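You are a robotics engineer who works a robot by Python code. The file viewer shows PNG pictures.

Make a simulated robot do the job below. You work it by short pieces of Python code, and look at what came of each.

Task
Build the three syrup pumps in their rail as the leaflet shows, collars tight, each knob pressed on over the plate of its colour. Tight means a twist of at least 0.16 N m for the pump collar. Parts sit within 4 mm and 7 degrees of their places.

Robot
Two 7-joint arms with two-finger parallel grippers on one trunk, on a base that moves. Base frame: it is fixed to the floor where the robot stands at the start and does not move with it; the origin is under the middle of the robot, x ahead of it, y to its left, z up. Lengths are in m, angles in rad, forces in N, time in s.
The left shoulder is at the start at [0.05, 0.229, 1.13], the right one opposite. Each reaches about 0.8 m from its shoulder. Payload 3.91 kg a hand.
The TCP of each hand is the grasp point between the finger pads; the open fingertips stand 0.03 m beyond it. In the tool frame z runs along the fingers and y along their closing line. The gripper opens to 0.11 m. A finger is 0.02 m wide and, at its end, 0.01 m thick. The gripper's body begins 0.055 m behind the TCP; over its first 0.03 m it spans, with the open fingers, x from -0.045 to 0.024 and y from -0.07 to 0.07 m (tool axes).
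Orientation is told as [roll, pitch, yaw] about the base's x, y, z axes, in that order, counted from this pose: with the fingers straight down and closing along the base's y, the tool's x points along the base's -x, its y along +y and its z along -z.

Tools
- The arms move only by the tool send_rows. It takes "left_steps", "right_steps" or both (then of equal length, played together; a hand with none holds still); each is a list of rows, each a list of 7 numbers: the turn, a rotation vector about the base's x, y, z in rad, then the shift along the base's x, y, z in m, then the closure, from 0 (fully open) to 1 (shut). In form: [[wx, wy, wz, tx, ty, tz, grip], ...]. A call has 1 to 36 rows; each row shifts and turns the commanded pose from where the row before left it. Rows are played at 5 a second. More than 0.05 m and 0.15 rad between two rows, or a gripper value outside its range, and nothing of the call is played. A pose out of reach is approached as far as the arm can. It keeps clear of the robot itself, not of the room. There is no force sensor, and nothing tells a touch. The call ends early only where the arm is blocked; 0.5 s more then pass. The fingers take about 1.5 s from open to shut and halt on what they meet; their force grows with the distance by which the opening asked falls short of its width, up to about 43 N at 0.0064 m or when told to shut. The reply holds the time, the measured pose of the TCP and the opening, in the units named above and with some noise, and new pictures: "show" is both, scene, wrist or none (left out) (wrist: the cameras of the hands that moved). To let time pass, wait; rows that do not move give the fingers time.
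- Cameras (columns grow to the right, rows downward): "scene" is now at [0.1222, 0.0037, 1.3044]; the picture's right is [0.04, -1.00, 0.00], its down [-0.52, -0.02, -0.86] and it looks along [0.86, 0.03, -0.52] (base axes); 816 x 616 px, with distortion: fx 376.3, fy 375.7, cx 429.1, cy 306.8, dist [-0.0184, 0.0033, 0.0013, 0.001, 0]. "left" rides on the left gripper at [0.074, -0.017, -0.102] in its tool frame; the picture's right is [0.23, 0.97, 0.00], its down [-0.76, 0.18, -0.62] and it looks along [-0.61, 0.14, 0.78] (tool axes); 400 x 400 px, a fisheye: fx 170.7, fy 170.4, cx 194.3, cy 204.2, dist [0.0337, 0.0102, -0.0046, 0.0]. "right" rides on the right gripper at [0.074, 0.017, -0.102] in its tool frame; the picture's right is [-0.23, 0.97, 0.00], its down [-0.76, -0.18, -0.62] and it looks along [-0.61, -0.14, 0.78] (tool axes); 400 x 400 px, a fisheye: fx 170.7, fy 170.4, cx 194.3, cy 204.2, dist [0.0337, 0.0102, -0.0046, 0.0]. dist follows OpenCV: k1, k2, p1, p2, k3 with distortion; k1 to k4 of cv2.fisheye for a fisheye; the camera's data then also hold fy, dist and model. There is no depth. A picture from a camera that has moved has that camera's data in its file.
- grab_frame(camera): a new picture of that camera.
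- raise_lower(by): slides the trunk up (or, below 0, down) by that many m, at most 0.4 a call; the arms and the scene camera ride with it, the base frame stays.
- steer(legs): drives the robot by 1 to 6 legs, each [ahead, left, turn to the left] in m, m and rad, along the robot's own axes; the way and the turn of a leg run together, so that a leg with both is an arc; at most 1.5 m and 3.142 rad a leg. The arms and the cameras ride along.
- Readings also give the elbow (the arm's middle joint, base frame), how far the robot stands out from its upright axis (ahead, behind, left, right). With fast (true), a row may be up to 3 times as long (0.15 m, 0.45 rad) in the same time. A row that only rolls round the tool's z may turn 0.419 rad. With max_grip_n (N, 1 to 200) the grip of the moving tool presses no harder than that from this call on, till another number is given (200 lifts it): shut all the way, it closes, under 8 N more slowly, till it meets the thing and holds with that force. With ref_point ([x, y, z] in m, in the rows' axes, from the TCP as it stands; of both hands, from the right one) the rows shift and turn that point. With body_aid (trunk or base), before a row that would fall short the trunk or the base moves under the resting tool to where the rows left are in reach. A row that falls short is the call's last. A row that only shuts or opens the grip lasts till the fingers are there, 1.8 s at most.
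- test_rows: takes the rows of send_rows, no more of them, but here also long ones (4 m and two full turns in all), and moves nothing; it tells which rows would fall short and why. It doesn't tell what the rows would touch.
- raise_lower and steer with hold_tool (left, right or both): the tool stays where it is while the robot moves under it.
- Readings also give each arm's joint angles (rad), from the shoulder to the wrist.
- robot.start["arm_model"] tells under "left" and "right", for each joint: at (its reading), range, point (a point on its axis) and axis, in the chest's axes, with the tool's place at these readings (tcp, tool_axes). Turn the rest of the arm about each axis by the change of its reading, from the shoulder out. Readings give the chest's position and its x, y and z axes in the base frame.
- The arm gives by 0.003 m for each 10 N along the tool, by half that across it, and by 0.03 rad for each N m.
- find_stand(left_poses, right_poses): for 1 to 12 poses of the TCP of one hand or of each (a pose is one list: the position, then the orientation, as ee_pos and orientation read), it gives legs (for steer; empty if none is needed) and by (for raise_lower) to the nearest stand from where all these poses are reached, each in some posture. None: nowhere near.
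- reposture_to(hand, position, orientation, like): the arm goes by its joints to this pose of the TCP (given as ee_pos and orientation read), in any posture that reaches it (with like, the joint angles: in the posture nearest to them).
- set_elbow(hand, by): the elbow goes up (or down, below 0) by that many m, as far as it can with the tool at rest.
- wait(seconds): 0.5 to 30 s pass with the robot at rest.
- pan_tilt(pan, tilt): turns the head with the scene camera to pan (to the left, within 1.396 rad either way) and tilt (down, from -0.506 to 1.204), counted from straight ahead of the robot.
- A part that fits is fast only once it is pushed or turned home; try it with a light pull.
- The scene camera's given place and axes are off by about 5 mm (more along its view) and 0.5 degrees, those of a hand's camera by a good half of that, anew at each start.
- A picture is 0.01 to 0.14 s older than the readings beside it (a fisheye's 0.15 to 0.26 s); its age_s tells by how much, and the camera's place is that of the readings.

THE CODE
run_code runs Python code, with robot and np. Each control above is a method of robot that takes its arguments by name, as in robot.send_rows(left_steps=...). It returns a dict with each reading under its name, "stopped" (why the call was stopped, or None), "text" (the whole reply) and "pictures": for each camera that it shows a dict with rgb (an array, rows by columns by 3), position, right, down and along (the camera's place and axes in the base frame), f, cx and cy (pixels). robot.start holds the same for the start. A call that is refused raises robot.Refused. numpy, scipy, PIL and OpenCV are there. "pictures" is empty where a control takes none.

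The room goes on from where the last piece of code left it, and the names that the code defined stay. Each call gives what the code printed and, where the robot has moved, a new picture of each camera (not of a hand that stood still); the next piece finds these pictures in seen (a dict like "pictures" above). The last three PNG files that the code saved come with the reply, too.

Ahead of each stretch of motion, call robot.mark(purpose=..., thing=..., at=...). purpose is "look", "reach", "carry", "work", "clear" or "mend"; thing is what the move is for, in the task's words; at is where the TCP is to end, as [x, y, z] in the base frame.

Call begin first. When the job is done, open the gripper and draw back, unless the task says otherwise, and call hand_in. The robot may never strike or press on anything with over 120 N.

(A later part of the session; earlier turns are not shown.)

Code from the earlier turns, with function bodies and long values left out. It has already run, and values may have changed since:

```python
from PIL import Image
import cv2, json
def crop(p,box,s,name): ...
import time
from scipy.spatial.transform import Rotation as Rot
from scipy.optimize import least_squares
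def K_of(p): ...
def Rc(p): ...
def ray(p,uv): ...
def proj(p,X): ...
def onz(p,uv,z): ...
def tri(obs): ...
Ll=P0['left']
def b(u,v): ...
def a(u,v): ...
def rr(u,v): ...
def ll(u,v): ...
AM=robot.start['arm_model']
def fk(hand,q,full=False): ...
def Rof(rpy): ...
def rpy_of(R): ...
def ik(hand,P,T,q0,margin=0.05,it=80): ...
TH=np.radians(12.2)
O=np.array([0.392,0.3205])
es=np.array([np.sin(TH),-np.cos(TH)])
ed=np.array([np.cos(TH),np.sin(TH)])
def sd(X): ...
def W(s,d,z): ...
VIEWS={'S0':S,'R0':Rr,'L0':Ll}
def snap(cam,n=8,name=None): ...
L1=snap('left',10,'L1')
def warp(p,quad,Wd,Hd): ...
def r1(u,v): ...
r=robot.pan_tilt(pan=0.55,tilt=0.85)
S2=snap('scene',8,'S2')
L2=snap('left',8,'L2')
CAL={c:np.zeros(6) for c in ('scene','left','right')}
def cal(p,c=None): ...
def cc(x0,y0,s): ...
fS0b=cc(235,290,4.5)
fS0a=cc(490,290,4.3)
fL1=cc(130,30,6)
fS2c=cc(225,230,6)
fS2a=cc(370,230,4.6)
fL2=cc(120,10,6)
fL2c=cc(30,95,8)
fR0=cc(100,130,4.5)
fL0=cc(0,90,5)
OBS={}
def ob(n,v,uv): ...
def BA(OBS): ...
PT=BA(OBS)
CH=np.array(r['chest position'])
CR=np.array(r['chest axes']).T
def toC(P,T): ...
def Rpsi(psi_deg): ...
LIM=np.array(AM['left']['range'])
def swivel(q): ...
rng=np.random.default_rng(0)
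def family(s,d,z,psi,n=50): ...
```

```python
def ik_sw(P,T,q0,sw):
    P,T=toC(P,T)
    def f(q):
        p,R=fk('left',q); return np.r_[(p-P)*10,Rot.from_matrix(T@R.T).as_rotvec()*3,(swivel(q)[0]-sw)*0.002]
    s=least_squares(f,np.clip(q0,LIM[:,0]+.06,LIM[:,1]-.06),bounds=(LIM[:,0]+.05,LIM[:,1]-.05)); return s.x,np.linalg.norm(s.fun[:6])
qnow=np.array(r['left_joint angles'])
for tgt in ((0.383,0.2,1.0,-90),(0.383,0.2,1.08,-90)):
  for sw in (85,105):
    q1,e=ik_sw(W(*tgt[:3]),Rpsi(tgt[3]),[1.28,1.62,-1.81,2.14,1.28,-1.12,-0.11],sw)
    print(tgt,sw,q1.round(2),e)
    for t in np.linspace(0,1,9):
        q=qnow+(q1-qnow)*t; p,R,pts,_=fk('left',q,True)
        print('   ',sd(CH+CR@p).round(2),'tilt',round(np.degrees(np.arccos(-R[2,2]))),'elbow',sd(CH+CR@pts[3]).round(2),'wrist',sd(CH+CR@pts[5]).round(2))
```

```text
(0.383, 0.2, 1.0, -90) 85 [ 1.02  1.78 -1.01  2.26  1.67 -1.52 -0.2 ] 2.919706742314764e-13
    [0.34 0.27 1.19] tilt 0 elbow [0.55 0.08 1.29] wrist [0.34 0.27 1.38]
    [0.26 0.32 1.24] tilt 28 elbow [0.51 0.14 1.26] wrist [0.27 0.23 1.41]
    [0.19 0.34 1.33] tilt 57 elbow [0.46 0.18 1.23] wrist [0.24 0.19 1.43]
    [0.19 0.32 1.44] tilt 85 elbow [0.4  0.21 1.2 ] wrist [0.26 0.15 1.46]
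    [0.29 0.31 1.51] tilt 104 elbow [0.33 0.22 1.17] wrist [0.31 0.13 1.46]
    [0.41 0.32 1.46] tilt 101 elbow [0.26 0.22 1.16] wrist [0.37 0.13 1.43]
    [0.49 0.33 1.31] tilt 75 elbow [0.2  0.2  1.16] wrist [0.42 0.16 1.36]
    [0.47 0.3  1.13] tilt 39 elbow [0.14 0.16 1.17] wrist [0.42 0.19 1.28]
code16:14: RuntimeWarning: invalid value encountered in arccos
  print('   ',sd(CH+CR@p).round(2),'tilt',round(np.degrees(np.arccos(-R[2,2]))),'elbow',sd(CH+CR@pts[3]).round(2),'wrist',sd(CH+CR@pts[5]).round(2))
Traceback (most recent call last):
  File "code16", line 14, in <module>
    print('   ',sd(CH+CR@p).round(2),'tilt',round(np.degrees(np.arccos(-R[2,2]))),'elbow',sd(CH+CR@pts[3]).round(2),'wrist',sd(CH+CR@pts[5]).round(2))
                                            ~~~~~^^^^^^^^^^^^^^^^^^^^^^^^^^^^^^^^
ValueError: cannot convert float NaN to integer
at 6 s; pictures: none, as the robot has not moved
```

```python
LOG=[]
def upd(r):
    global CUR,CH,CR
    CUR=r; CH=np.array(r['chest position']); CR=np.array(r['chest axes']).T
    return r
def st(r=None):
    r=CUR if r is None else r
    o=np.array(r['left_orientation'])
    print('t',r['t'],'stop',r['stopped'],'tcp',sd(r['left_ee_pos']),'rp',o[:2],'psi',round(np.degrees(o[2]-TH),2),'w',r['left_width'],'q',np.round(r['left_joint angles'],2),'elb',sd(r['left_elbow']).round(2),'chest',CH)
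q1,e=ik_sw(W(0.383,0.2,1.02),Rpsi(-89),[1.28,1.62,-1.81,2.14,1.28,-1.12,-0.11],85); print(q1,e)
robot.mark(purpose='reach',thing='pump lid',at=W(0.383,0.198,0.838).tolist())
try:
    r=upd(robot.reposture_to(hand='left',position=W(0.383,0.2,1.02).tolist(),orientation=[0,0,float(TH+np.radians(-89))],like=q1.tolist())); print(r['text']); st()
except robot.Refused as ex: print('refused',ex)
```

```text
[ 0.9174  1.7991 -0.851   2.2479  1.7276 -1.5454 -0.1868] 3.2434495561619025e-14
t: 13.0
left_ee_pos: [0.6692, -0.0113, 1.0191]
left_orientation: [0.001, -0.003, -1.34]
left_width: 0.11
left_joint angles: [0.876, 1.808, -0.817, 2.25, 1.733, -1.527, -0.188]
left_elbow: [0.5306, 0.2543, 1.2207]
right_ee_pos: [0.3805, -0.5309, 1.2221]
right_orientation: [0.001, 0.0, -0.655]
right_width: 0.1098
right_joint angles: [2.005, 0.74, -1.306, 1.805, -1.086, 2.011, -1.923]
right_elbow: [0.1463, -0.6567, 1.2781]
trunk travel left (down, up): [-0.391, 0.112]
robot x, y, heading: [0.1958, -0.158, -0.658]
stands out: [0.421, 0.295, 0.6, 0.491]
chest position: [0.1918, -0.1603, 1.1701]
chest axes: [[0.7927, -0.6097, 0.0002], [0.6097, 0.7927, 0.0001], [-0.0002, 0.0001, 1.0]]
head pan, tilt: [0.548, 0.848]
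t 13.0 stop None tcp [0.3829 0.2008 1.0191] rp [ 0.001 -0.003] psi -88.98 w 0.11 q [ 0.88  1.81 -0.82  2.25  1.73 -1.53 -0.19] elb [0.09 0.12 1.22] chest [ 0.1918 -0.1603  1.1701]
at 13 s; pictures: scene, left
```

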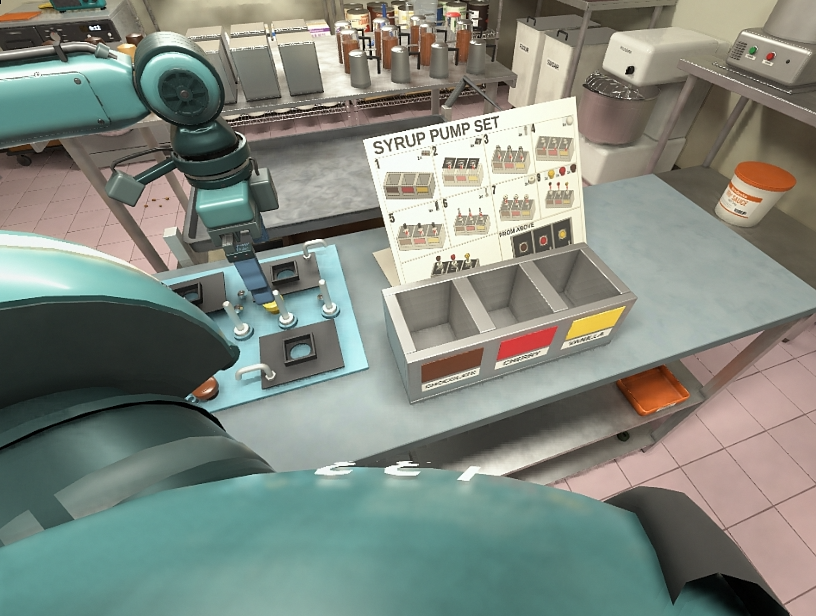

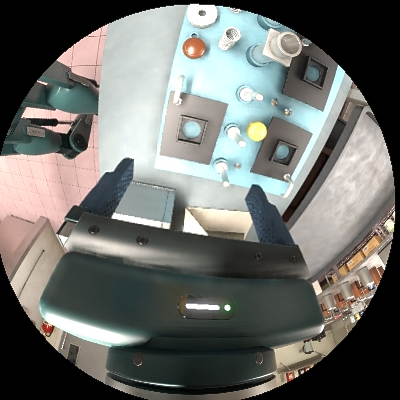

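```python
L3=snap('left',4,'L3'); S3=snap('scene',4,'S3')
def camoff(p,r):
    T=Rof(r['left_orientation']); return T.T@(p['position']-np.array(r['left_ee_pos'])), T.T@Rc(p)
print(camoff(L3,CUR)); print(camoff(Ll,robot.start))
from scipy.ndimage import map_coordinates, gaussian_filter1d
TW=np.array([[es[0],ed[0],0],[es[1],ed[1],0],[0,0,1.]]); OW=np.r_[O,0]
def Wn(X): return np.asarray(X)@TW.T+OW
def sdn(X): return (np.asarray(X)-OW)@TW
def seg(A,B,n=10,m=0.12):
    A=np.array(A,float);B=np.array(B,float); t=np.linspace(m,1-m,n)[:,None]
    return A+(B-A)*t,np.tile((B-A)/np.linalg.norm(B-A),(n,1))
def cat(l): return np.concatenate([a for a,_ in l]),np.concatenate([b_ for _,b_ in l])
def rect(cx,cy,yaw,L,Wd,z,sides='FRBL',n=10,m=0.12):
    c,s=np.cos(yaw),np.sin(yaw); P=lambda u,v:(cx+c*u*L/2-s*v*Wd/2,cy+s*u*L/2+c*v*Wd/2,z)
    E={'F':(P(-1,-1),P(1,-1)),'R':(P(1,-1),P(1,1)),'B':(P(1,1),P(-1,1)),'L':(P(-1,1),P(-1,-1))}
    return cat([seg(*E[k],n,m) for k in sides])
def circ(cx,cy,z,r,a0=0,a1=360,n=24):
    t=np.radians(a0+(a1-a0)*(np.arange(n)+.5)/n)
    return np.c_[cx+r*np.cos(t),cy+r*np.sin(t),np.full(n,z)],np.c_[-np.sin(t),np.cos(t),np.zeros(n)]
def az(C,cx,cy): return np.degrees(np.arctan2(C[1]-cy,C[0]-cx))
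def arc(C,cx,cy,z,r,near=True,half=75,n=14):
    a_=az(C,cx,cy)+(0 if near else 180); return circ(cx,cy,z,r,a_-half,a_+half,n)
def sil(C,cx,cy,r,z0,z1,n=6):
    D=np.hypot(C[0]-cx,C[1]-cy); a_=np.radians(az(C,cx,cy)); b_=np.arccos(min(r/D,1.))
    p=lambda t,z:(cx+r*np.cos(t),cy+r*np.sin(t),z)
    return cat([seg(p(a_-b_,z1),p(a_-b_,z0),n,0),seg(p(a_+b_,z0),p(a_+b_,z1),n,0)])
def sph(C,X,r,n=20):
    X=np.array(X,float); v=C-X; D=np.linalg.norm(v); v=v/D; u=np.cross(v,[0.3,1,0.1]);u/=np.linalg.norm(u); w=np.cross(v,u)
    t=2*np.pi*np.arange(n)/n; rr_=r*np.sqrt(1-(r/D)**2)
    return X+v*r*r/D+rr_*(np.cos(t)[:,None]*u+np.sin(t)[:,None]*w),-np.sin(t)[:,None]*u+np.cos(t)[:,None]*w
def tcam(p,M):
    c=np.array([M[p['cam']+str(i)] for i in range(6)]); q=cal(p,c)
    R=TW.T@np.stack([q['right'],q['down'],q['along']],1); C=sdn(q['position'])
    nm=p.get('name')
    if nm and nm+'_0' in M:
        C=C+np.array([M[nm+'_%d'%i] for i in range(3)]); R=Rot.from_rotvec([M[nm+'_%d'%i] for i in range(3,6)]).as_matrix()@R
    return C,R
def pj(p,C,R,X):
    c=(X-C)@R; k=p['dist']
    if p['model']=='radial':
        x=c[:,0]/c[:,2];y=c[:,1]/c[:,2];r2=x*x+y*y;g=1+k[0]*r2+k[1]*r2*r2+k[4]*r2**3
        u=np.c_[x*g+2*k[2]*x*y+k[3]*(r2+2*x*x),y*g+k[2]*(r2+2*y*y)+2*k[3]*x*y]
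    else:
        r=np.hypot(c[:,0],c[:,1]); th=np.arctan2(r,c[:,2]); t2=th*th
        u=c[:,:2]*(th*(1+t2*(k[0]+t2*(k[1]+t2*(k[2]+t2*k[3]))))/np.maximum(r,1e-9))[:,None]
    return u*[p['f'],p['fy']]+[p['cx'],p['cy']]
def find_edges(p,uv,tn,rad=2.0,pol=0,minc=5,ch=None):
    nr=np.c_[-tn[:,1],tn[:,0]]; o=np.arange(-rad-1.5,rad+1.51,0.25); img=p['img']
    prof=0
    for a_ in (-0.8,0,0.8):
        X=uv[:,None,:]+o[None,:,None]*nr[:,None,:]+a_*tn[:,None,:]
        if 'spl' not in p:
            from scipy.ndimage import spline_filter
            p['spl']=[spline_filter(img[...,c],3) for c in range(3)]
        prof=prof+np.stack([map_coordinates(p['spl'][c],[X[...,1],X[...,0]],order=3,prefilter=False,mode='nearest') for c in range(3)],-1)/3
    g=gaussian_filter1d(prof,2.0,axis=1,order=1)*4
    if ch is None: mag=np.sqrt((g**2).mean(-1)); sg=g.mean(-1)
    else: sg=g@np.array(ch,float); mag=np.abs(sg)
    if pol: mag=mag*(np.sign(sg)==pol)
    pk=np.zeros_like(mag,bool); pk[:,1:-1]=(mag[:,1:-1]>=mag[:,:-2])&(mag[:,1:-1]>mag[:,2:]); pk&=np.abs(o)<=rad
    sc_=mag*pk*np.exp(-0.5*(o/(rad*0.9))**2); i=np.clip(sc_.argmax(1),1,len(o)-2); j=np.arange(len(uv))
    m0,m1,m2=mag[j,i-1],mag[j,i],mag[j,i+1]; dd=np.clip(0.5*(m0-m2)/np.minimum(m0-2*m1+m2,-1e-6),-1,1)
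    ok=(sc_.max(1)>0)&(m1>minc)
    return uv+(o[i]+dd*.25)[:,None]*nr,nr,ok*np.minimum(1,m1/(3*minc))
def efit(M,items,free,prior={},rads=(2.5,1.5,1.2),sig=0.3,verbose=True):
    # items: (view, fn(M,C)->(pts,tans), opts)
    M=dict(M); M0=dict(M)
    for rad in rads:
        T=[]
        for v,fn,op in items:
            p=VIEWS[v]; C,R=tcam(p,M); X,Tn=fn(M,C); uv=pj(p,C,R,X); tn=pj(p,C,R,X+1e-4*Tn)-uv; tn/=np.linalg.norm(tn,axis=1)[:,None]
            e,nr,w=find_edges(p,uv,tn,rad,op.get('pol',0),op.get('minc',5),op.get('ch'))
            if 'mask' in op: w=w*op['mask'](uv)
            if 'vis' in p: w=w*(p['vis'][np.clip(uv[:,1].round().astype(int),0,p['vis'].shape[0]-1),np.clip(uv[:,0].round().astype(int),0,p['vis'].shape[1]-1)]>0)
            T.append((e,nr,w*op.get('w',1)))
        def res(x,split=False):
            m=dict(M); m.update(zip(free,x)); o=[]; cc_={}
            for (v,fn,op),(e,nr,w) in zip(items,T):
                p=VIEWS[v]
                if v not in cc_: cc_[v]=tcam(p,m)
                C,R=cc_[v]; rr_=((pj(p,C,R,fn(m,C)[0])-e)*nr).sum(1)
                o.append((rr_,w) if split else rr_*w/sig)
            if split: return o
            o=np.concatenate(o); o=np.sign(o)*np.sqrt(2*np.log1p(o*o/2))
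            return np.r_[o,[(m[k]-(prior[k][0] if isinstance(prior[k],tuple) else M0[k]))/(prior[k][1] if isinstance(prior[k],tuple) else prior[k]) for k in free if k in prior],[(m[k]-M0[k])/0.2 for k in free]]
        s=least_squares(res,np.array([M[k] for k in free],float),x_scale=1e-3,max_nfev=12,diff_step=None)
        M.update(zip(free,s.x))
    sdv=np.sqrt(np.diag(np.linalg.inv(s.jac.T@s.jac))); sp=res(s.x,True)
    global LASTFIT; LASTFIT=(items,T,dict(M),sp)
    if verbose:
        print(' '.join('%s=%.4f(%.1f)'%(k,M[k],d*1e3) for k,d in zip(free,sdv)))
        byv={}
        for (v,_,_),(rr_,w) in zip(items,sp): byv.setdefault(v,[]).append(rr_[w>0.2])
        print('med px',{v:(round(float(np.median(np.abs(np.concatenate(l)))),2),len(np.concatenate(l))) for v,l in byv.items() if len(np.concatenate(l))})
    return M
def overlay(v,name='a.png',box=None,s=None,M=None,items=None,gain=None):
    p=VIEWS[v]; its,T,Mm,_=LASTFIT if items is None else (items,[None]*len(items),M,None)
    C,R=tcam(p,Mm); L=[(pj(p,C,R,fn(Mm,C)[0]),t) for (vv,fn,op),t in zip(its,T) if vv==v]
    if box is None:
        A=np.concatenate([u for u,_ in L]); box=(max(0,int(A[:,0].min()-10)),max(0,int(A[:,1].min()-10)),int(A[:,0].max()+10),int(A[:,1].max()+10))
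    if s is None: s=max(1,min(12,int(1150/max(box[2]-box[0],box[3]-box[1]))))
    rgb=p['rgb'] if gain is None else (255*(p['img']/255)**gain).astype(np.uint8)
    im=np.array(Image.fromarray(rgb).crop(box).resize(((box[2]-box[0])*s,(box[3]-box[1])*s),Image.BICUBIC))
    f=lambda u:tuple(((u+.5-box[:2])*s).round().astype(int).tolist())
    for u,t in L:
        if t is not None:
            for e,w in zip(t[0],t[2]):
                if w>0.05: cv2.circle(im,f(e),3,(0,200,0),1)
        for x in u: cv2.circle(im,f(x),1,(255,0,0),-1)
    Image.fromarray(im).save(name); print(name,box,s)
for k,v in VIEWS.items(): v['name']=k
crop(L3,(140,0,350,200),6,'a.png')
```

```text
(array([ 0.0752, -0.0195, -0.1028]), array([[ 0.2277, -0.7604, -0.6082],
       [ 0.9737,  0.1775,  0.1427],
       [-0.0005, -0.6247,  0.7808]]))
(array([ 0.0737, -0.0163, -0.1027]), array([[ 0.2262, -0.7625, -0.6062],
       [ 0.9741,  0.1764,  0.1416],
       [-0.0011, -0.6225,  0.7826]]))
at 13 s; pictures: a.png
```

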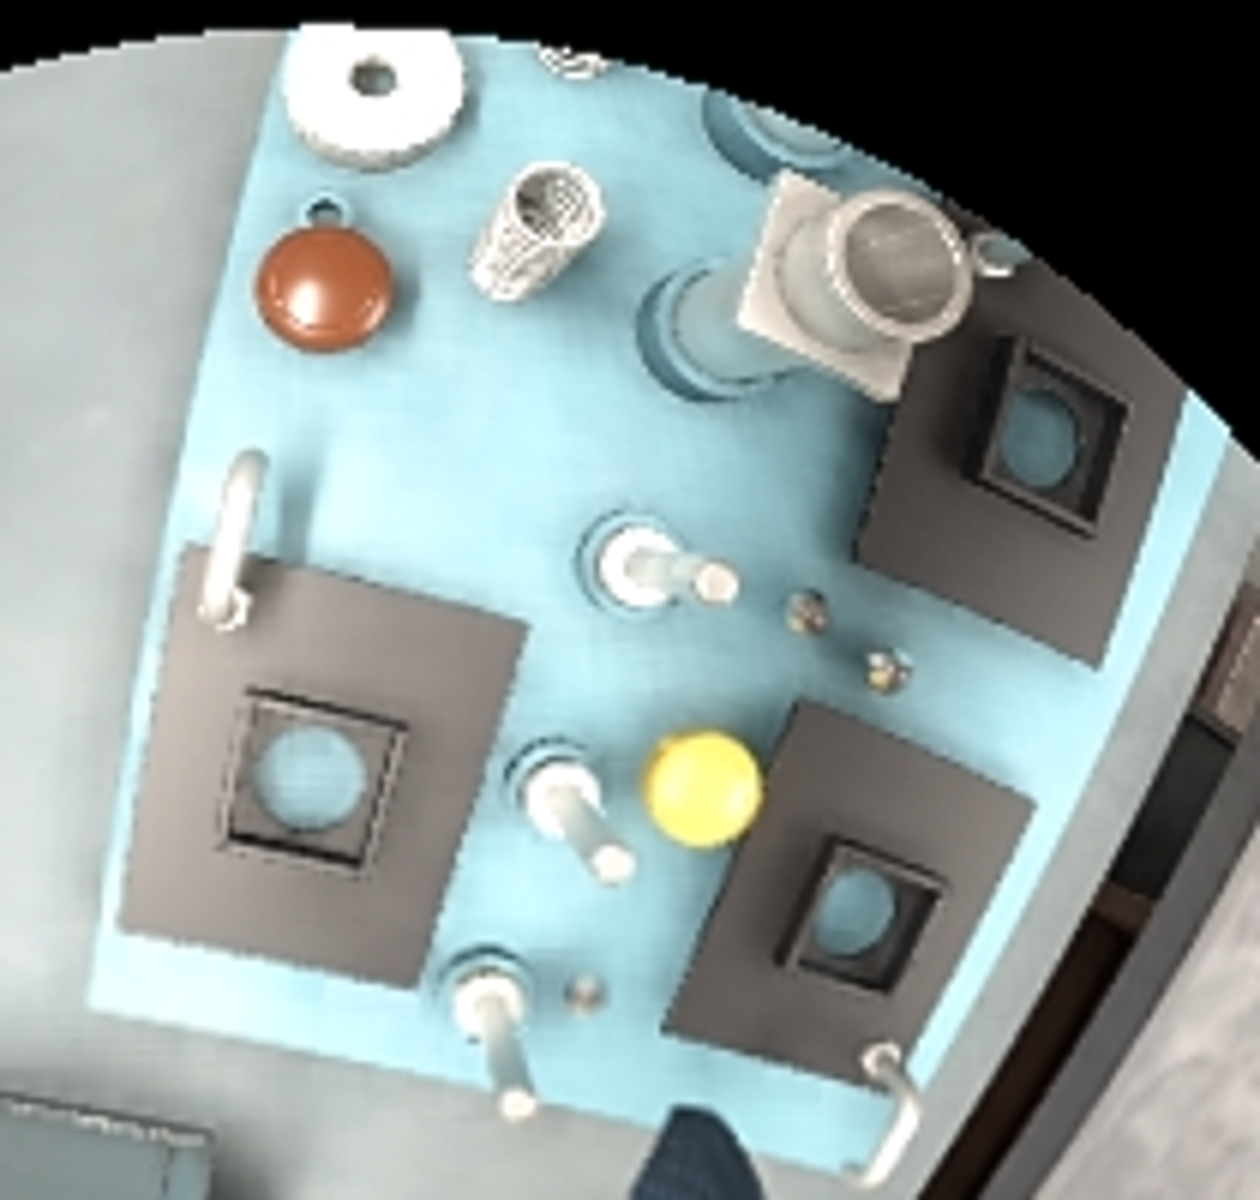

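```python
r=upd(robot.wait(seconds=0.5)); st(); p=snap('left',1); print(camoff(p,r)[0],p['position'],L3['position'],p['along'],L3['along'])
print(robot.test_rows(left_steps=[[0,0,0,0,0,-0.01,0]]))
M={}
for c in CAL:
    for i in range(6): M[c+str(i)]=CAL[c][i]
M.update(trs=0.2515,trd=0.3015,try_=0.0185,trL=0.459,trW=0.33,trz=0.7958,
 l1s=0.383,l1d=0.1976,l1y=0.018,l2s=0.3716,l2d=0.3923,l2y=0.022,l3s=0.193,l3d=0.3855,l3y=0.09,lL=0.128,lW=0.103,lz=0.806,lt=0.003,hr=0.017,
 rs=0.7112,rd=0.1288,ry=0.014,rL=0.359,rW=0.138,rz=0.907,wL=0.091,wW=0.109,wp=0.116)
def boxsil(C,cx,cy,yaw,L,Wd,ztop,zbot,sides='FRBL',n=10,m=0.12):
    c,s=np.cos(yaw),np.sin(yaw); u=c*(C[0]-cx)+s*(C[1]-cy); v=-s*(C[0]-cx)+c*(C[1]-cy)
    vis={'F':v<-Wd/2,'B':v>Wd/2,'L':u<-L/2,'R':u>L/2}
    return cat([rect(cx,cy,yaw,L,Wd,zbot if vis[k] else ztop,k,n,m) for k in sides])
def lidI(i,sides='FRBL'): return lambda M,C: boxsil(C,M['l%ds'%i],M['l%dd'%i],M['l%dy'%i],M['lL'],M['lW'],M['lz'],M['lz']-M['lt'],sides)
def holeI(i): return lambda M,C: cat([arc(C,M['l%ds'%i],M['l%dd'%i],M['lz'],M['hr'],True,70,8),arc(C,M['l%ds'%i],M['l%dd'%i],M['lz']-M['lt'],M['hr'],False,70,8)])
def trayI(sides): return lambda M,C: rect(M['trs'],M['trd'],M['try_'],M['trL'],M['trW'],M['trz'],sides,16,0.04)
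def wc(M,i): return M['rs']+(i-2)*M['wp']*np.cos(M['ry']),M['rd']+(i-2)*M['wp']*np.sin(M['ry'])
def wellI(i,sides='FRBL'): return lambda M,C: rect(*wc(M,i),M['ry'],M['wL'],M['wW'],M['rz'],sides,8)
def railI(sides): return lambda M,C: rect(M['rs'],M['rd'],M['ry'],M['rL'],M['rW'],M['rz'],sides,14,0.06)
IT=[]
for v in ('L1','L2','L3'):
    IT+=[(v,lidI(1),{}),(v,lidI(2),{}),(v,lidI(3,'RB' if v=='L3' else 'RBL'),{}),(v,holeI(1),{}),(v,holeI(2),{}),(v,holeI(3),{}),(v,trayI('FR'),{'w':.5})]
IT+=[('S0',lidI(1),{}),('S0',lidI(2),{}),('S0',lidI(3,'R'),{}),('S0',trayI('FRL'),{'w':.5}),('S1',lidI(1,'RBL'),{}),('S1',lidI(2),{}),('S1',trayI('R'),{'w':.5}),('S3',lidI(1),{}),('S3',lidI(2,'FR'),{}),('S3',trayI('R'),{'w':.5})]
for v in ('S0','S1','S3','L2'):
    IT+=[(v,wellI(i),{}) for i in (1,2,3)]+[(v,railI('BR' if v[0]=='S' else 'L'),{})]
PRI={}
for c,sg in (('scene',[.004,.004,.007,.006,.006,.006]),('left',[.002,.002,.003,.004,.004,.004])):
    for i in range(6): PRI[c+str(i)]=(0.,sg[i])
def addview(M,v,st_=0.0004,sr=0.0007):
    for i in range(6): M[v+'_%d'%i]=0.; PRI[v+'_%d'%i]=(0.,st_ if i<3 else sr)
    return [v+'_%d'%i for i in range(6)]
FREE=[k for k in M if not k.startswith('right')]
PRI['lt']=(0.003,0.001)
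t0=time.time(); M=efit(M,IT,FREE,PRI); print(time.time()-t0)
overlay('L3','a.png'); overlay('S3','b.png'); overlay('L2','c.png')
```

```text
t 13.5 stop None tcp [0.3829 0.2011 1.0192] rp [ 0.002 -0.003] psi -88.98 w 0.11 q [ 0.88  1.81 -0.82  2.25  1.73 -1.53 -0.19] elb [0.09 0.12 1.22] chest [ 0.1919 -0.1604  1.1701]
[ 0.0752 -0.0195 -0.1029] [0.633  0.0577 1.1218] [0.6328 0.0577 1.1217] [ 0.2795 -0.561  -0.7793] [ 0.2794 -0.5616 -0.7789]
{'stopped': None, 'text': 'every row is in reach', 'every row is in reach': '', 'pictures': {}}
scene0=0.0015(0.3) scene1=-0.0029(0.5) scene2=-0.0057(0.4) scene3=-0.0047(0.6) scene4=-0.0097(0.5) scene5=-0.0105(0.3) left0=0.0049(0.4) left1=-0.0028(0.5) left2=-0.0110(0.7) left3=-0.0075(1.2) left4=0.0053(1.0) left5=-0.0073(0.6) trs=0.2475(0.6) trd=0.2470(20.4) try_=0.0230(1.5) trL=0.4593(0.5) trW=0.2239(40.9) trz=0.7980(0.6) l1s=0.3779(0.4) l1d=0.1974(0.3) l1y=0.0227(1.7) l2s=0.3653(0.5) l2d=0.3915(0.4) l2y=0.0348(2.2) l3s=0.1874(0.5) l3d=0.3818(0.4) l3y=0.0996(3.7) lL=0.1290(0.1) lW=0.1050(0.2) lz=0.8084(0.5) lt=-0.0002(0.3) hr=0.0159(0.1) rs=0.7052(0.3) rd=0.1296(0.4) ry=0.0205(0.7) rL=0.3610(0.3) rW=0.1407(0.3) rz=0.9109(0.5) wL=0.0911(0.1) wW=0.1103(0.1) wp=0.1161(0.1)
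med px {'L1': (0.18, 188), 'L2': (0.16, 296), 'L3': (0.18, 169), 'S0': (0.16, 254), 'S1': (0.1, 205), 'S3': (0.12, 195)}
37.57087182998657
a.png (145, 0, 348, 196) 5
b.png (248, 233, 644, 396) 2
c.png (31, 9, 290, 215) 4
at 13 s; pictures: scene, a.png, b.png, c.png
```

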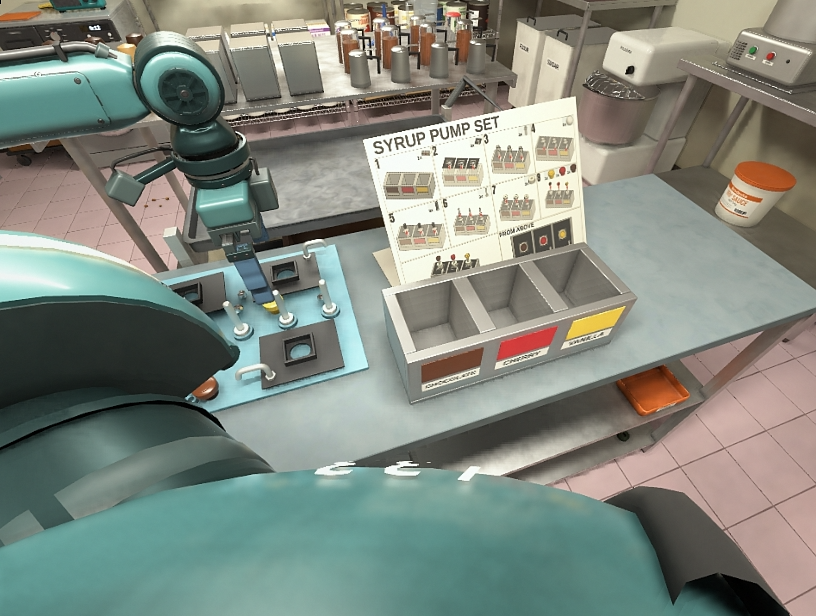

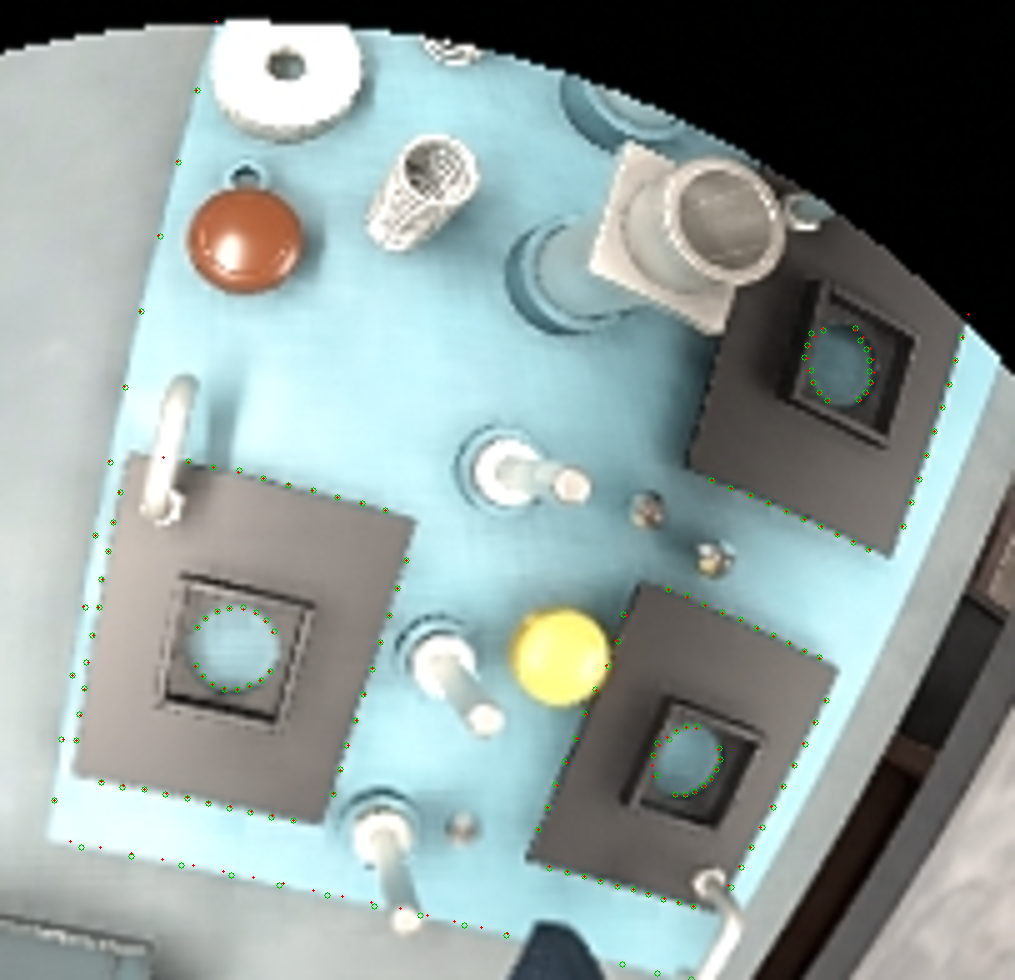

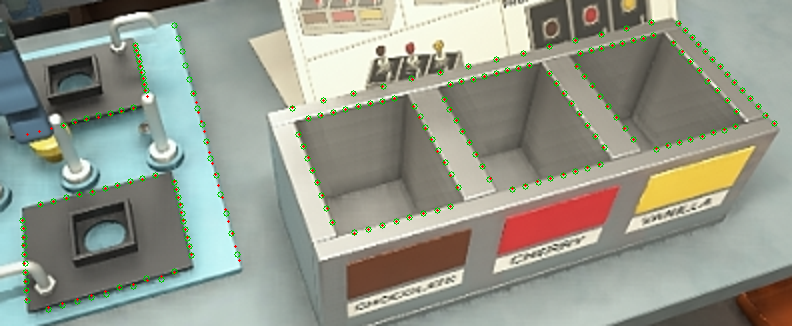

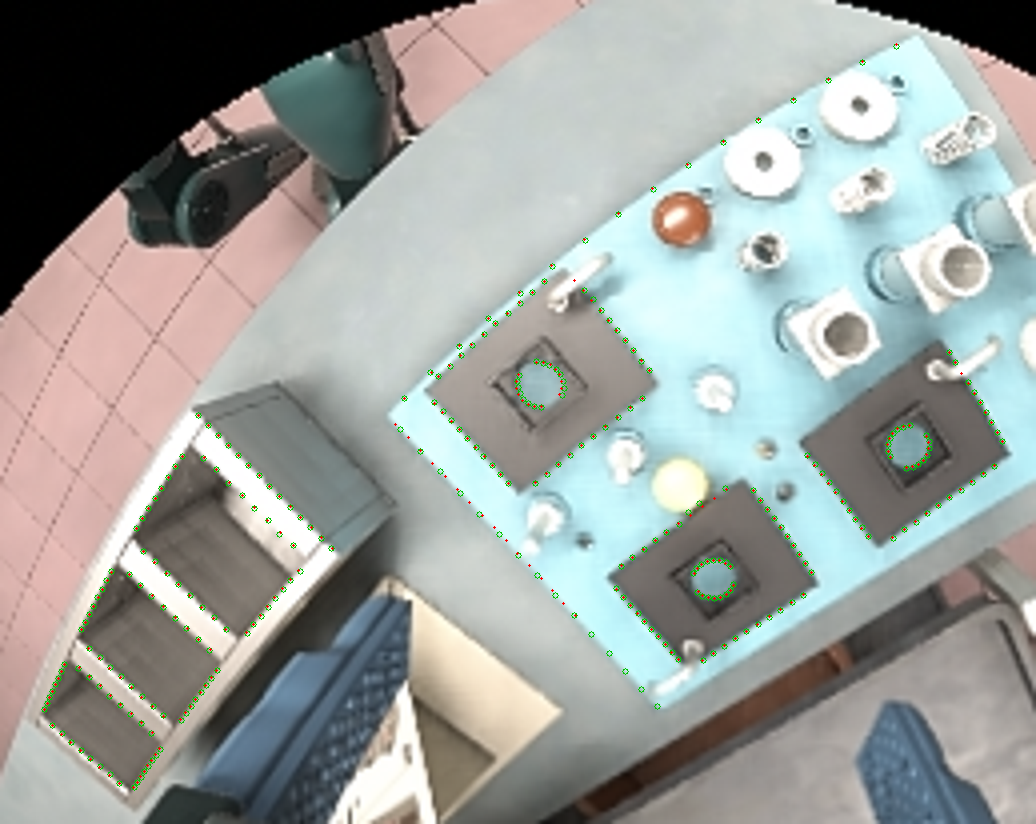

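```python
from scipy.spatial.transform import Slerp
def G(w): return float(np.clip(1-w/0.11,0,1))
CMD=dict(P=np.array([0.383,0.2,1.02]),R=Rpsi(-89),g=0.0)   # P in table coordinates, R in base axes
def plan(wps,start=None):
    """wps: dicts P (table coords), psi or R, w (opening), v (m per row), b (blend radius). Gives rows on a rounded, eased path."""
    c=CMD if start is None else start
    Ps=[np.array(c['P'],float)];Rs=[c['R']];gs=[c['g']];vs=[];bs=[0]
    for w in wps:
        Ps.append(np.array(w.get('P',Ps[-1]),float)); Rs.append(w['R'] if 'R' in w else Rpsi(w['psi']) if 'psi' in w else Rs[-1])
        gs.append(G(w['w']) if 'w' in w else gs[-1]); vs.append(w.get('v',0.042)); bs.append(w.get('b',0.03))
    n=len(wps); rv=[Rot.from_matrix(Rs[i+1]@Rs[i].T).as_rotvec() for i in range(n)]
    for i,w in enumerate(wps):
        if 'rv' in w: rv[i]=np.array(w['rv'],float)
    Ls=[max(np.linalg.norm(Ps[i+1]-Ps[i]),np.linalg.norm(rv[i])*0.05,1e-6) for i in range(n)]; cum=np.r_[0,np.cumsum(Ls)]
    def prog(u):
        # progress of each leg at arc length u, with parabolic blends at the corners
        def ramp(x,b_): return x if x>=b_ else 0. if x<=-b_ else (x+b_)**2/(4*b_)
        bb=[0]+[min(bs[i],Ls[i-1]*.49,Ls[i]*.49) for i in range(1,n)]+[0]
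        return np.array([(ramp(u-cum[i],bb[i])-ramp(u-cum[i+1],bb[i+1]))/Ls[i] for i in range(n)])
    def at(u):
        f=prog(u); P=Ps[0]+sum(f[i]*(Ps[i+1]-Ps[i]) for i in range(n)); R=Rs[0]
        for i in range(n): R=Rot.from_rotvec(rv[i]*f[i]).as_matrix()@R
        return P,R,gs[0]+sum(f[i]*(gs[i+1]-gs[i]) for i in range(n))
    us=np.linspace(0,cum[-1],400); idx=np.clip(np.searchsorted(cum,us,side='right')-1,0,n-1)
    vm=np.array([min(vs[i],0.135*Ls[i]/max(np.linalg.norm(rv[i]),1e-9)) for i in idx]); acc=0.016; du=us[1]
    vm[0]=min(vm[0],0.008); vm[-1]=min(vm[-1],0.004)
    for i in range(1,400): vm[i]=min(vm[i],np.sqrt(vm[i-1]**2+2*acc*du))
    for i in range(398,-1,-1): vm[i]=min(vm[i],np.sqrt(vm[i+1]**2+2*acc*du))
    tt=np.r_[0,np.cumsum(du/((vm[1:]+vm[:-1])/2))]; N=int(np.ceil(tt[-1]))
    while True:
        poses=[at(u) for u in np.interp(np.linspace(0,tt[-1],N+1),tt,us)]
        rows=[np.r_[Rot.from_matrix(b_[1]@a_[1].T).as_rotvec(),TW@(b_[0]-a_[0]),np.clip(b_[2],0,1)] for a_,b_ in zip(poses[:-1],poses[1:])]
        if max(np.linalg.norm(x[:3]) for x in rows)<0.149 and max(np.linalg.norm(x[3:6]) for x in rows)<0.049: break
        N+=1
    return [x.tolist() for x in rows],poses
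def go(wps,test=True,quiet=False,**kw):
    rows,poses=plan(wps)
    if test and len(rows)<=36:
        t=robot.test_rows(left_steps=rows)
        if 'every row is in reach' not in t['text']: raise RuntimeError(t['text'])
    k=int(np.ceil(len(rows)/36)); per=int(np.ceil(len(rows)/k))
    for j in range(0,len(rows),per):
        r=upd(robot.send_rows(left_steps=rows[j:j+per],**kw)); e=poses[min(j+per,len(rows))]; CMD.update(P=e[0],R=e[1],g=float(np.clip(e[2],0,1)))
        if r['stopped']: st(); raise RuntimeError('stopped: '+r['text'])
    if not quiet: print('rows',len(rows),'cmd',CMD['P'],'err mm',((sd(r['left_ee_pos'])-CMD['P'])*1e3).round(1)); st()
    return r
def look(name,cam='left',n=3):
    p=snap(cam,n,name); p['name']=name; p['read']=CUR; p['cmd']=dict(CMD)
    if cam=='left':
        o=camoff(p,CUR); print(name,'cam in tool',o[0],'rot',Rot.from_matrix(o[1]@ROFF0.T).as_rotvec())
    return p
ROFF0=camoff(Ll,robot.start)[1]
r=go([dict(P=(0.381,0.1975,0.90),w=0.07)])
L4=look('L4'); S4=look('S4','scene')
crop(L4,(90,20,330,240),5,'a.png'); crop(S4,(190,210,390,410),5,'b.png')
```

```text
rows 5 cmd [0.381  0.1975 0.9   ] err mm [0.1 0.3 0.2]
t 14.8 stop None tcp [0.3811 0.1978 0.9002] rp [-0.001  0.   ] psi -89.03 w 0.07 q [ 0.68  1.73 -1.06  2.23  1.44 -1.2  -0.13] elb [0.11 0.14 1.2 ] chest [ 0.1919 -0.1603  1.1701]
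L4 cam in tool [ 0.0736 -0.0172 -0.1021] rot [ 0.0017 -0.0013 -0.0021]
at 15 s; pictures: scene, left, a.png, b.png
```

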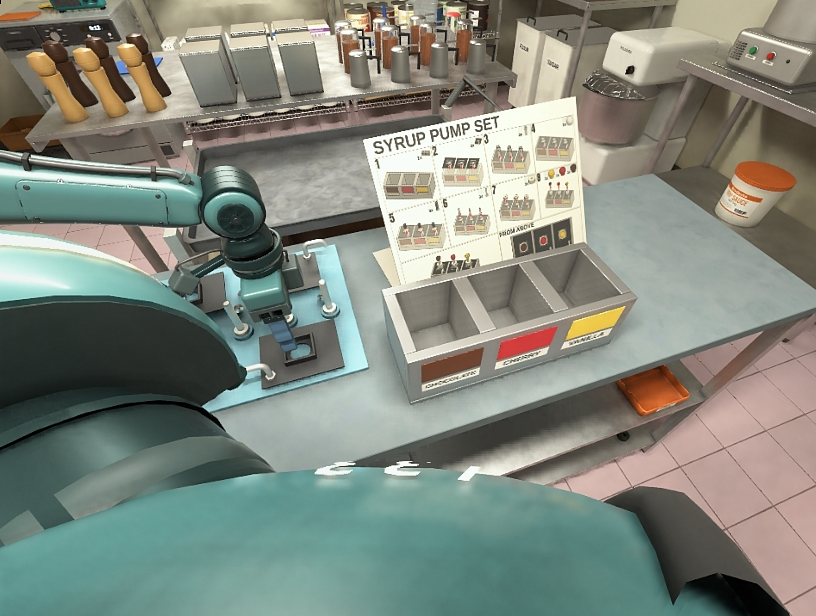

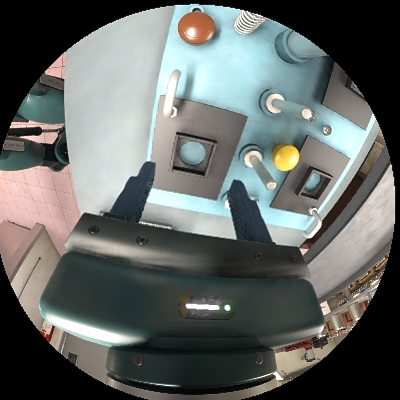

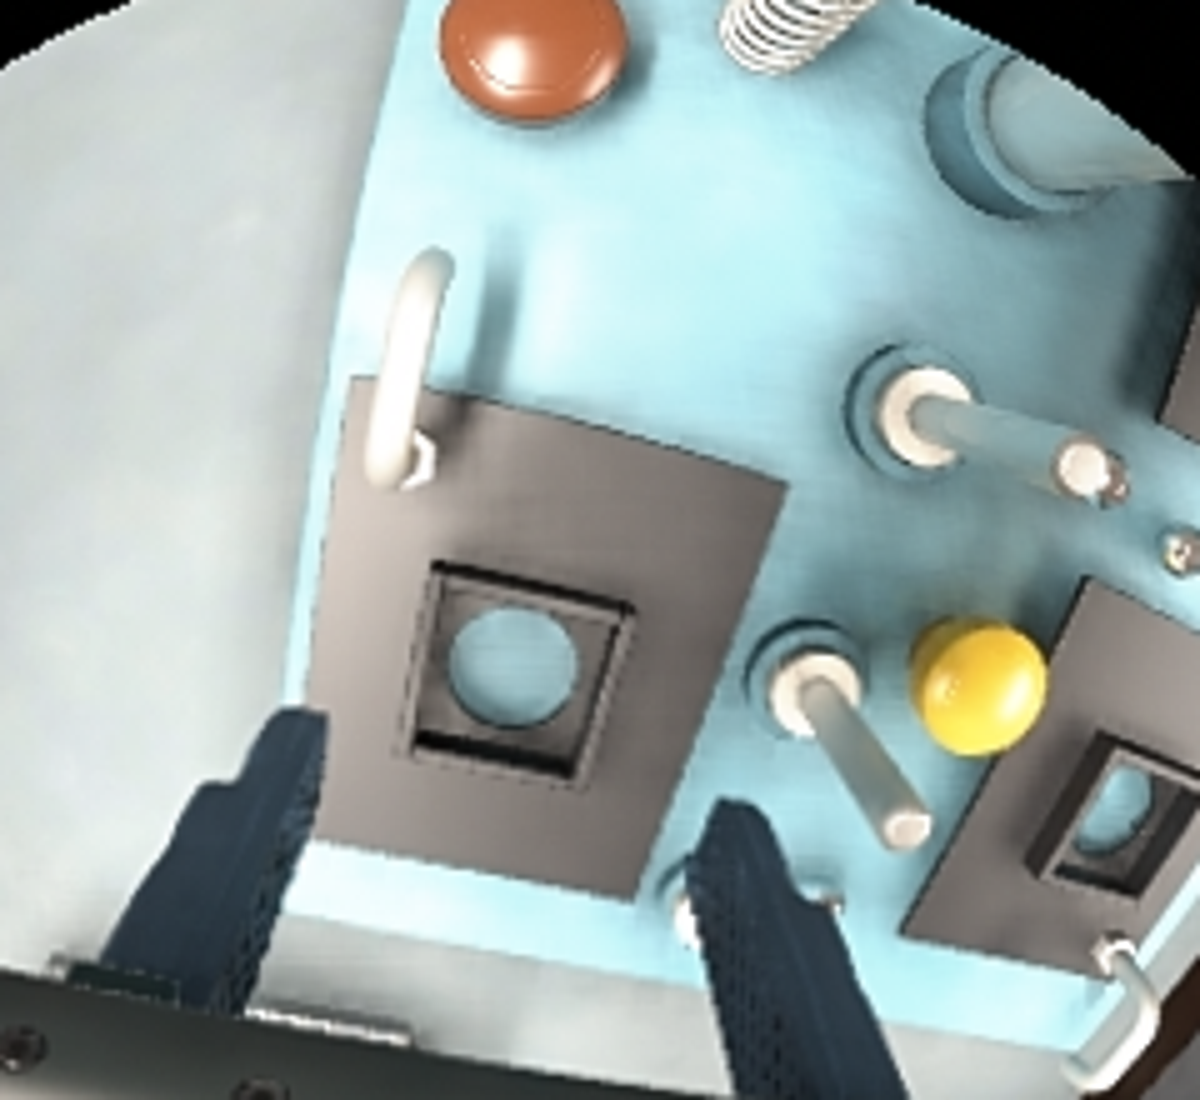

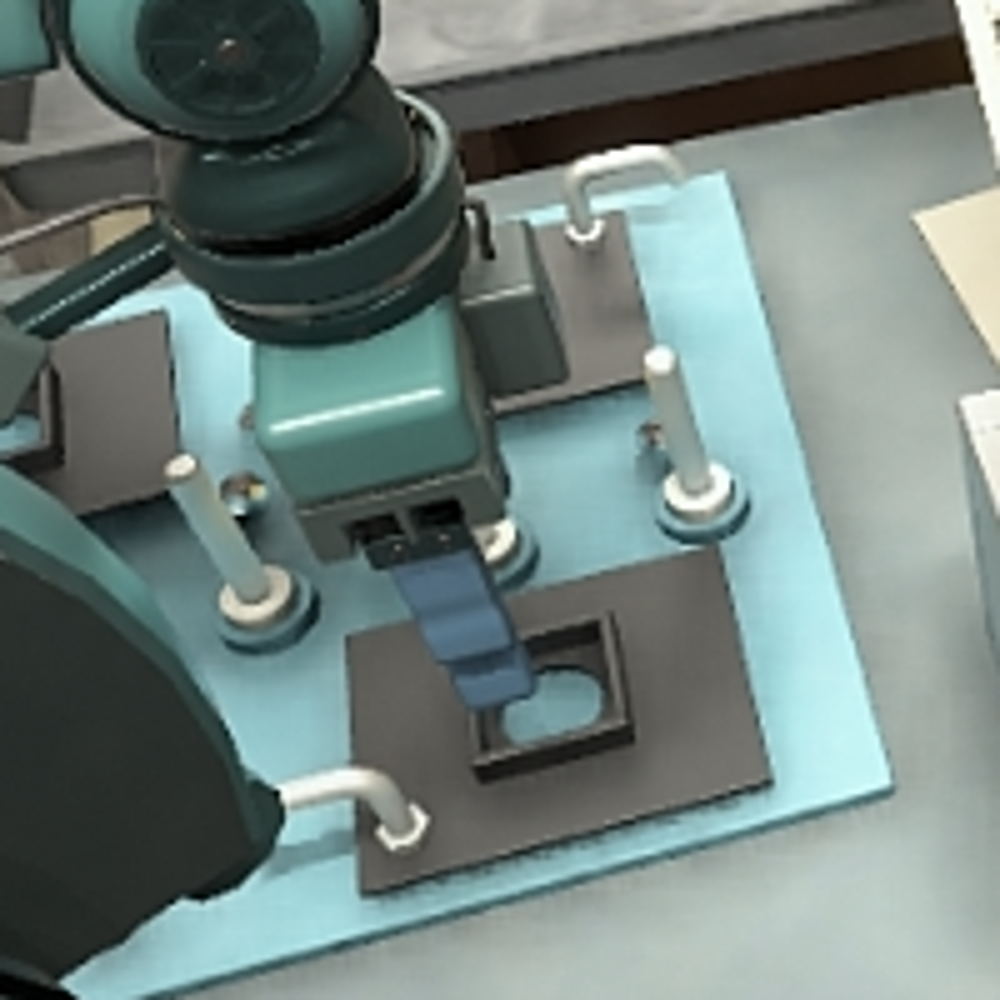

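```python
class Tr(dict):
    def __getitem__(s,k): s.used.add(k); return dict.__getitem__(s,k)
def efit(M,items,free,prior={},rads=(2.5,1.5,1.2),sig=0.3,verbose=True,its=5):
    M=dict(M); M0=dict(M); free=list(free); fi={k:i for i,k in enumerate(free)}
    cdep={};idep=[]
    for v,fn,op in items:
        t=Tr(M); t.used=set(); C,R=tcam(VIEWS[v],t); cdep[v]=[k for k in t.used if k in fi]
        t.used=set(); fn(t,C); idep.append([k for k in t.used if k in fi])
    pm=np.array([(prior[k][0] if isinstance(prior.get(k),tuple) else M0[k]) for k in free]); ps=np.array([(prior[k][1] if isinstance(prior.get(k),tuple) else prior.get(k,0.2)) for k in free])
    for rad in rads:
        T=[]
        for v,fn,op in items:
            p=VIEWS[v]; C,R=tcam(p,M); X,Tn=fn(M,C); uv=pj(p,C,R,X); tn=pj(p,C,R,X+1e-4*Tn)-uv; tn/=np.linalg.norm(tn,axis=1)[:,None]
            e,nr,w=find_edges(p,uv,tn,rad,op.get('pol',0),op.get('minc',5),op.get('ch'))
            if 'mask' in op: w=w*op['mask'](uv)
            if 'vis' in p: w=w*(p['vis'][np.clip(uv[:,1].round().astype(int),0,p['vis'].shape[0]-1),np.clip(uv[:,0].round().astype(int),0,p['vis'].shape[1]-1)]>0)
            T.append((e,nr,w*op.get('w',1)))
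        for it in range(its):
            H=np.diag(1/ps**2); x=np.array([M[k] for k in free]); gvec=(x-pm)/ps**2; cams={}; sp=[]; cost=0
            for v in cdep:
                cams[v]={None:tcam(VIEWS[v],M)}
                for k in cdep[v]: M[k]+=1e-6; cams[v][k]=tcam(VIEWS[v],M); M[k]-=1e-6
            for (v,fn,op),(e,nr,w),dp in zip(items,T,idep):
                p=VIEWS[v]; C,R=cams[v][None]; X=fn(M,C)[0]; r0=((pj(p,C,R,X)-e)*nr).sum(1); sp.append((r0,w)); ks=list(set(dp)|set(cdep[v])); J=np.zeros((len(r0),len(ks)))
                for j,k in enumerate(ks):
                    C2,R2=cams[v].get(k,(C,R))
                    if k in dp: M[k]+=1e-6; X2=fn(M,C)[0]; M[k]-=1e-6
                    else: X2=X
                    J[:,j]=(((pj(p,C2,R2,X2)-e)*nr).sum(1)-r0)/1e-6
                sg=sig*(max(1,rad/1.3) if it<2 else 1); ww=(w/sg)**2/(1+(r0/sg)**2/2); ii=[fi[k] for k in ks]; cost+=(w**2*np.log1p((r0/sig)**2/2)).sum()
                if ks: H[np.ix_(ii,ii)]+=J.T@(J*ww[:,None]); gvec[ii]+=J.T@(ww*r0)
            if free:
                dx=-np.linalg.solve(H,gvec); M.update(zip(free,x+dx))
    sdv=np.sqrt(np.diag(np.linalg.inv(H))) if free else []
    global LASTFIT; LASTFIT=(items,T,dict(M),sp)
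    if verbose:
        print(' '.join('%s=%.4f(%.1f)'%(k,M[k],d*1e3) for k,d in zip(free,sdv) if verbose==2 or not (k[-2]=='_' and k[-1].isdigit())))
        byv={}
        for (v,_,_),(rr_,w) in zip(items,sp): byv.setdefault(v,[]).append(rr_[w>0.2])
        print('cost',round(cost,1),'med px',{v:(round(float(np.median(np.abs(np.concatenate(l)))),2),len(np.concatenate(l))) for v,l in byv.items() if len(np.concatenate(l))})
        for v in byv:
            if v+'_0' in fi: print('  ',v,(np.array([M[v+'_%d'%i] for i in range(6)])*1e3).round(1))
    return M
IT2=IT+[('L4',lidI(1),{}),('L4',lidI(2,'FRL'),{}),('L4',holeI(1),{}),('L4',trayI('F'),{'w':.5})]
M['lt']=0.002
F0=[k for k in FREE if k not in('trW',)]
PRI['lt']=(0.002,0.0005)
t0=time.time(); print('as given'); Ma=efit(M,IT2,F0,PRI); print(time.time()-t0)
Mb=dict(Ma); F1=list(F0)
for v in ('L1','L2','L3','L4','S0','S1'): F1+=addview(Mb,v,0.003,0.003)
print('free views'); Mb=efit(Mb,IT2,F1,PRI)
for v in ('L3','L4'): print(v,'cam given',sdn(VIEWS[v]['position']))
overlay('L4','a.png')
```

```text
as given
scene0=0.0018(0.3) scene1=-0.0022(0.5) scene2=-0.0053(0.3) scene3=-0.0039(0.5) scene4=-0.0090(0.5) scene5=-0.0100(0.2) left0=0.0036(0.4) left1=-0.0017(0.4) left2=-0.0108(0.5) left3=-0.0059(0.8) left4=0.0055(0.8) left5=-0.0053(0.5) trs=0.2487(0.4) trd=0.2467(0.3) try_=0.0209(1.4) trL=0.4588(0.4) trz=0.7982(0.6) l1s=0.3788(0.3) l1d=0.1972(0.3) l1y=0.0208(1.5) l2s=0.3663(0.4) l2d=0.3917(0.4) l2y=0.0341(1.9) l3s=0.1881(0.4) l3d=0.3824(0.3) l3y=0.0976(3.7) lL=0.1288(0.1) lW=0.1057(0.2) lz=0.8079(0.5) lt=0.0023(0.2) hr=0.0164(0.1) rs=0.7057(0.3) rd=0.1290(0.3) ry=0.0198(0.6) rL=0.3608(0.3) rW=0.1407(0.3) rz=0.9108(0.4) wL=0.0911(0.1) wW=0.1102(0.1) wp=0.1160(0.1)
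cost 319.4 med px {'L1': (0.17, 189), 'L2': (0.15, 297), 'L3': (0.2, 173), 'S0': (0.14, 250), 'S1': (0.09, 206), 'S3': (0.11, 196), 'L4': (0.29, 77)}
3.512535572052002
free views
scene0=0.0029(2.4) scene1=0.0008(2.1) scene2=-0.0009(2.8) scene3=-0.0043(1.2) scene4=-0.0010(2.2) scene5=-0.0055(2.2) left0=0.0013(1.8) left1=-0.0007(1.7) left2=-0.0019(2.4) left3=-0.0042(2.0) left4=-0.0019(2.3) left5=-0.0009(2.5) trs=0.2555(2.2) trd=0.2485(2.1) try_=0.0133(3.1) trL=0.4581(2.8) trz=0.7926(3.5) l1s=0.3850(2.1) l1d=0.1973(2.2) l1y=0.0119(3.2) l2s=0.3742(2.3) l2d=0.3911(3.0) l2y=0.0259(3.4) l3s=0.1967(2.5) l3d=0.3830(3.0) l3y=0.0898(4.5) lL=0.1285(0.8) lW=0.1044(0.7) lz=0.8029(3.4) lt=0.0033(0.2) hr=0.0165(0.1) rs=0.7110(3.1) rd=0.1266(2.3) ry=0.0126(3.0) rL=0.3615(2.3) rW=0.1406(0.9) rz=0.9057(3.0) wL=0.0911(0.6) wW=0.1101(0.7) wp=0.1162(0.7)
cost 195.5 med px {'L1': (0.09, 189), 'L2': (0.12, 298), 'L3': (0.11, 173), 'S0': (0.14, 253), 'S1': (0.08, 205), 'S3': (0.09, 196), 'L4': (0.11, 92)}
   L1 [-0.2  0.2 -0.5 -0.6 -0.1  2.2]
   L2 [-1.2 -3.5 -1.6  3.6 -3.8  0.7]
   L3 [ 0.8  2.8 -1.2  1.2  2.  -0.4]
   S0 [-1.7  0.4 -1.4  0.5 -2.  -1. ]
   S1 [-0.7 -0.4  0.  -1.1 -1.   0.9]
   L4 [-0.7  1.2  3.8 -1.6  0.4 -2.8]
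L3 cam given [0.3078 0.1798 1.1217]
L4 cam given [0.3078 0.1795 1.0023]
a.png (133, 0, 354, 225) 5
at 15 s; pictures: a.png
```

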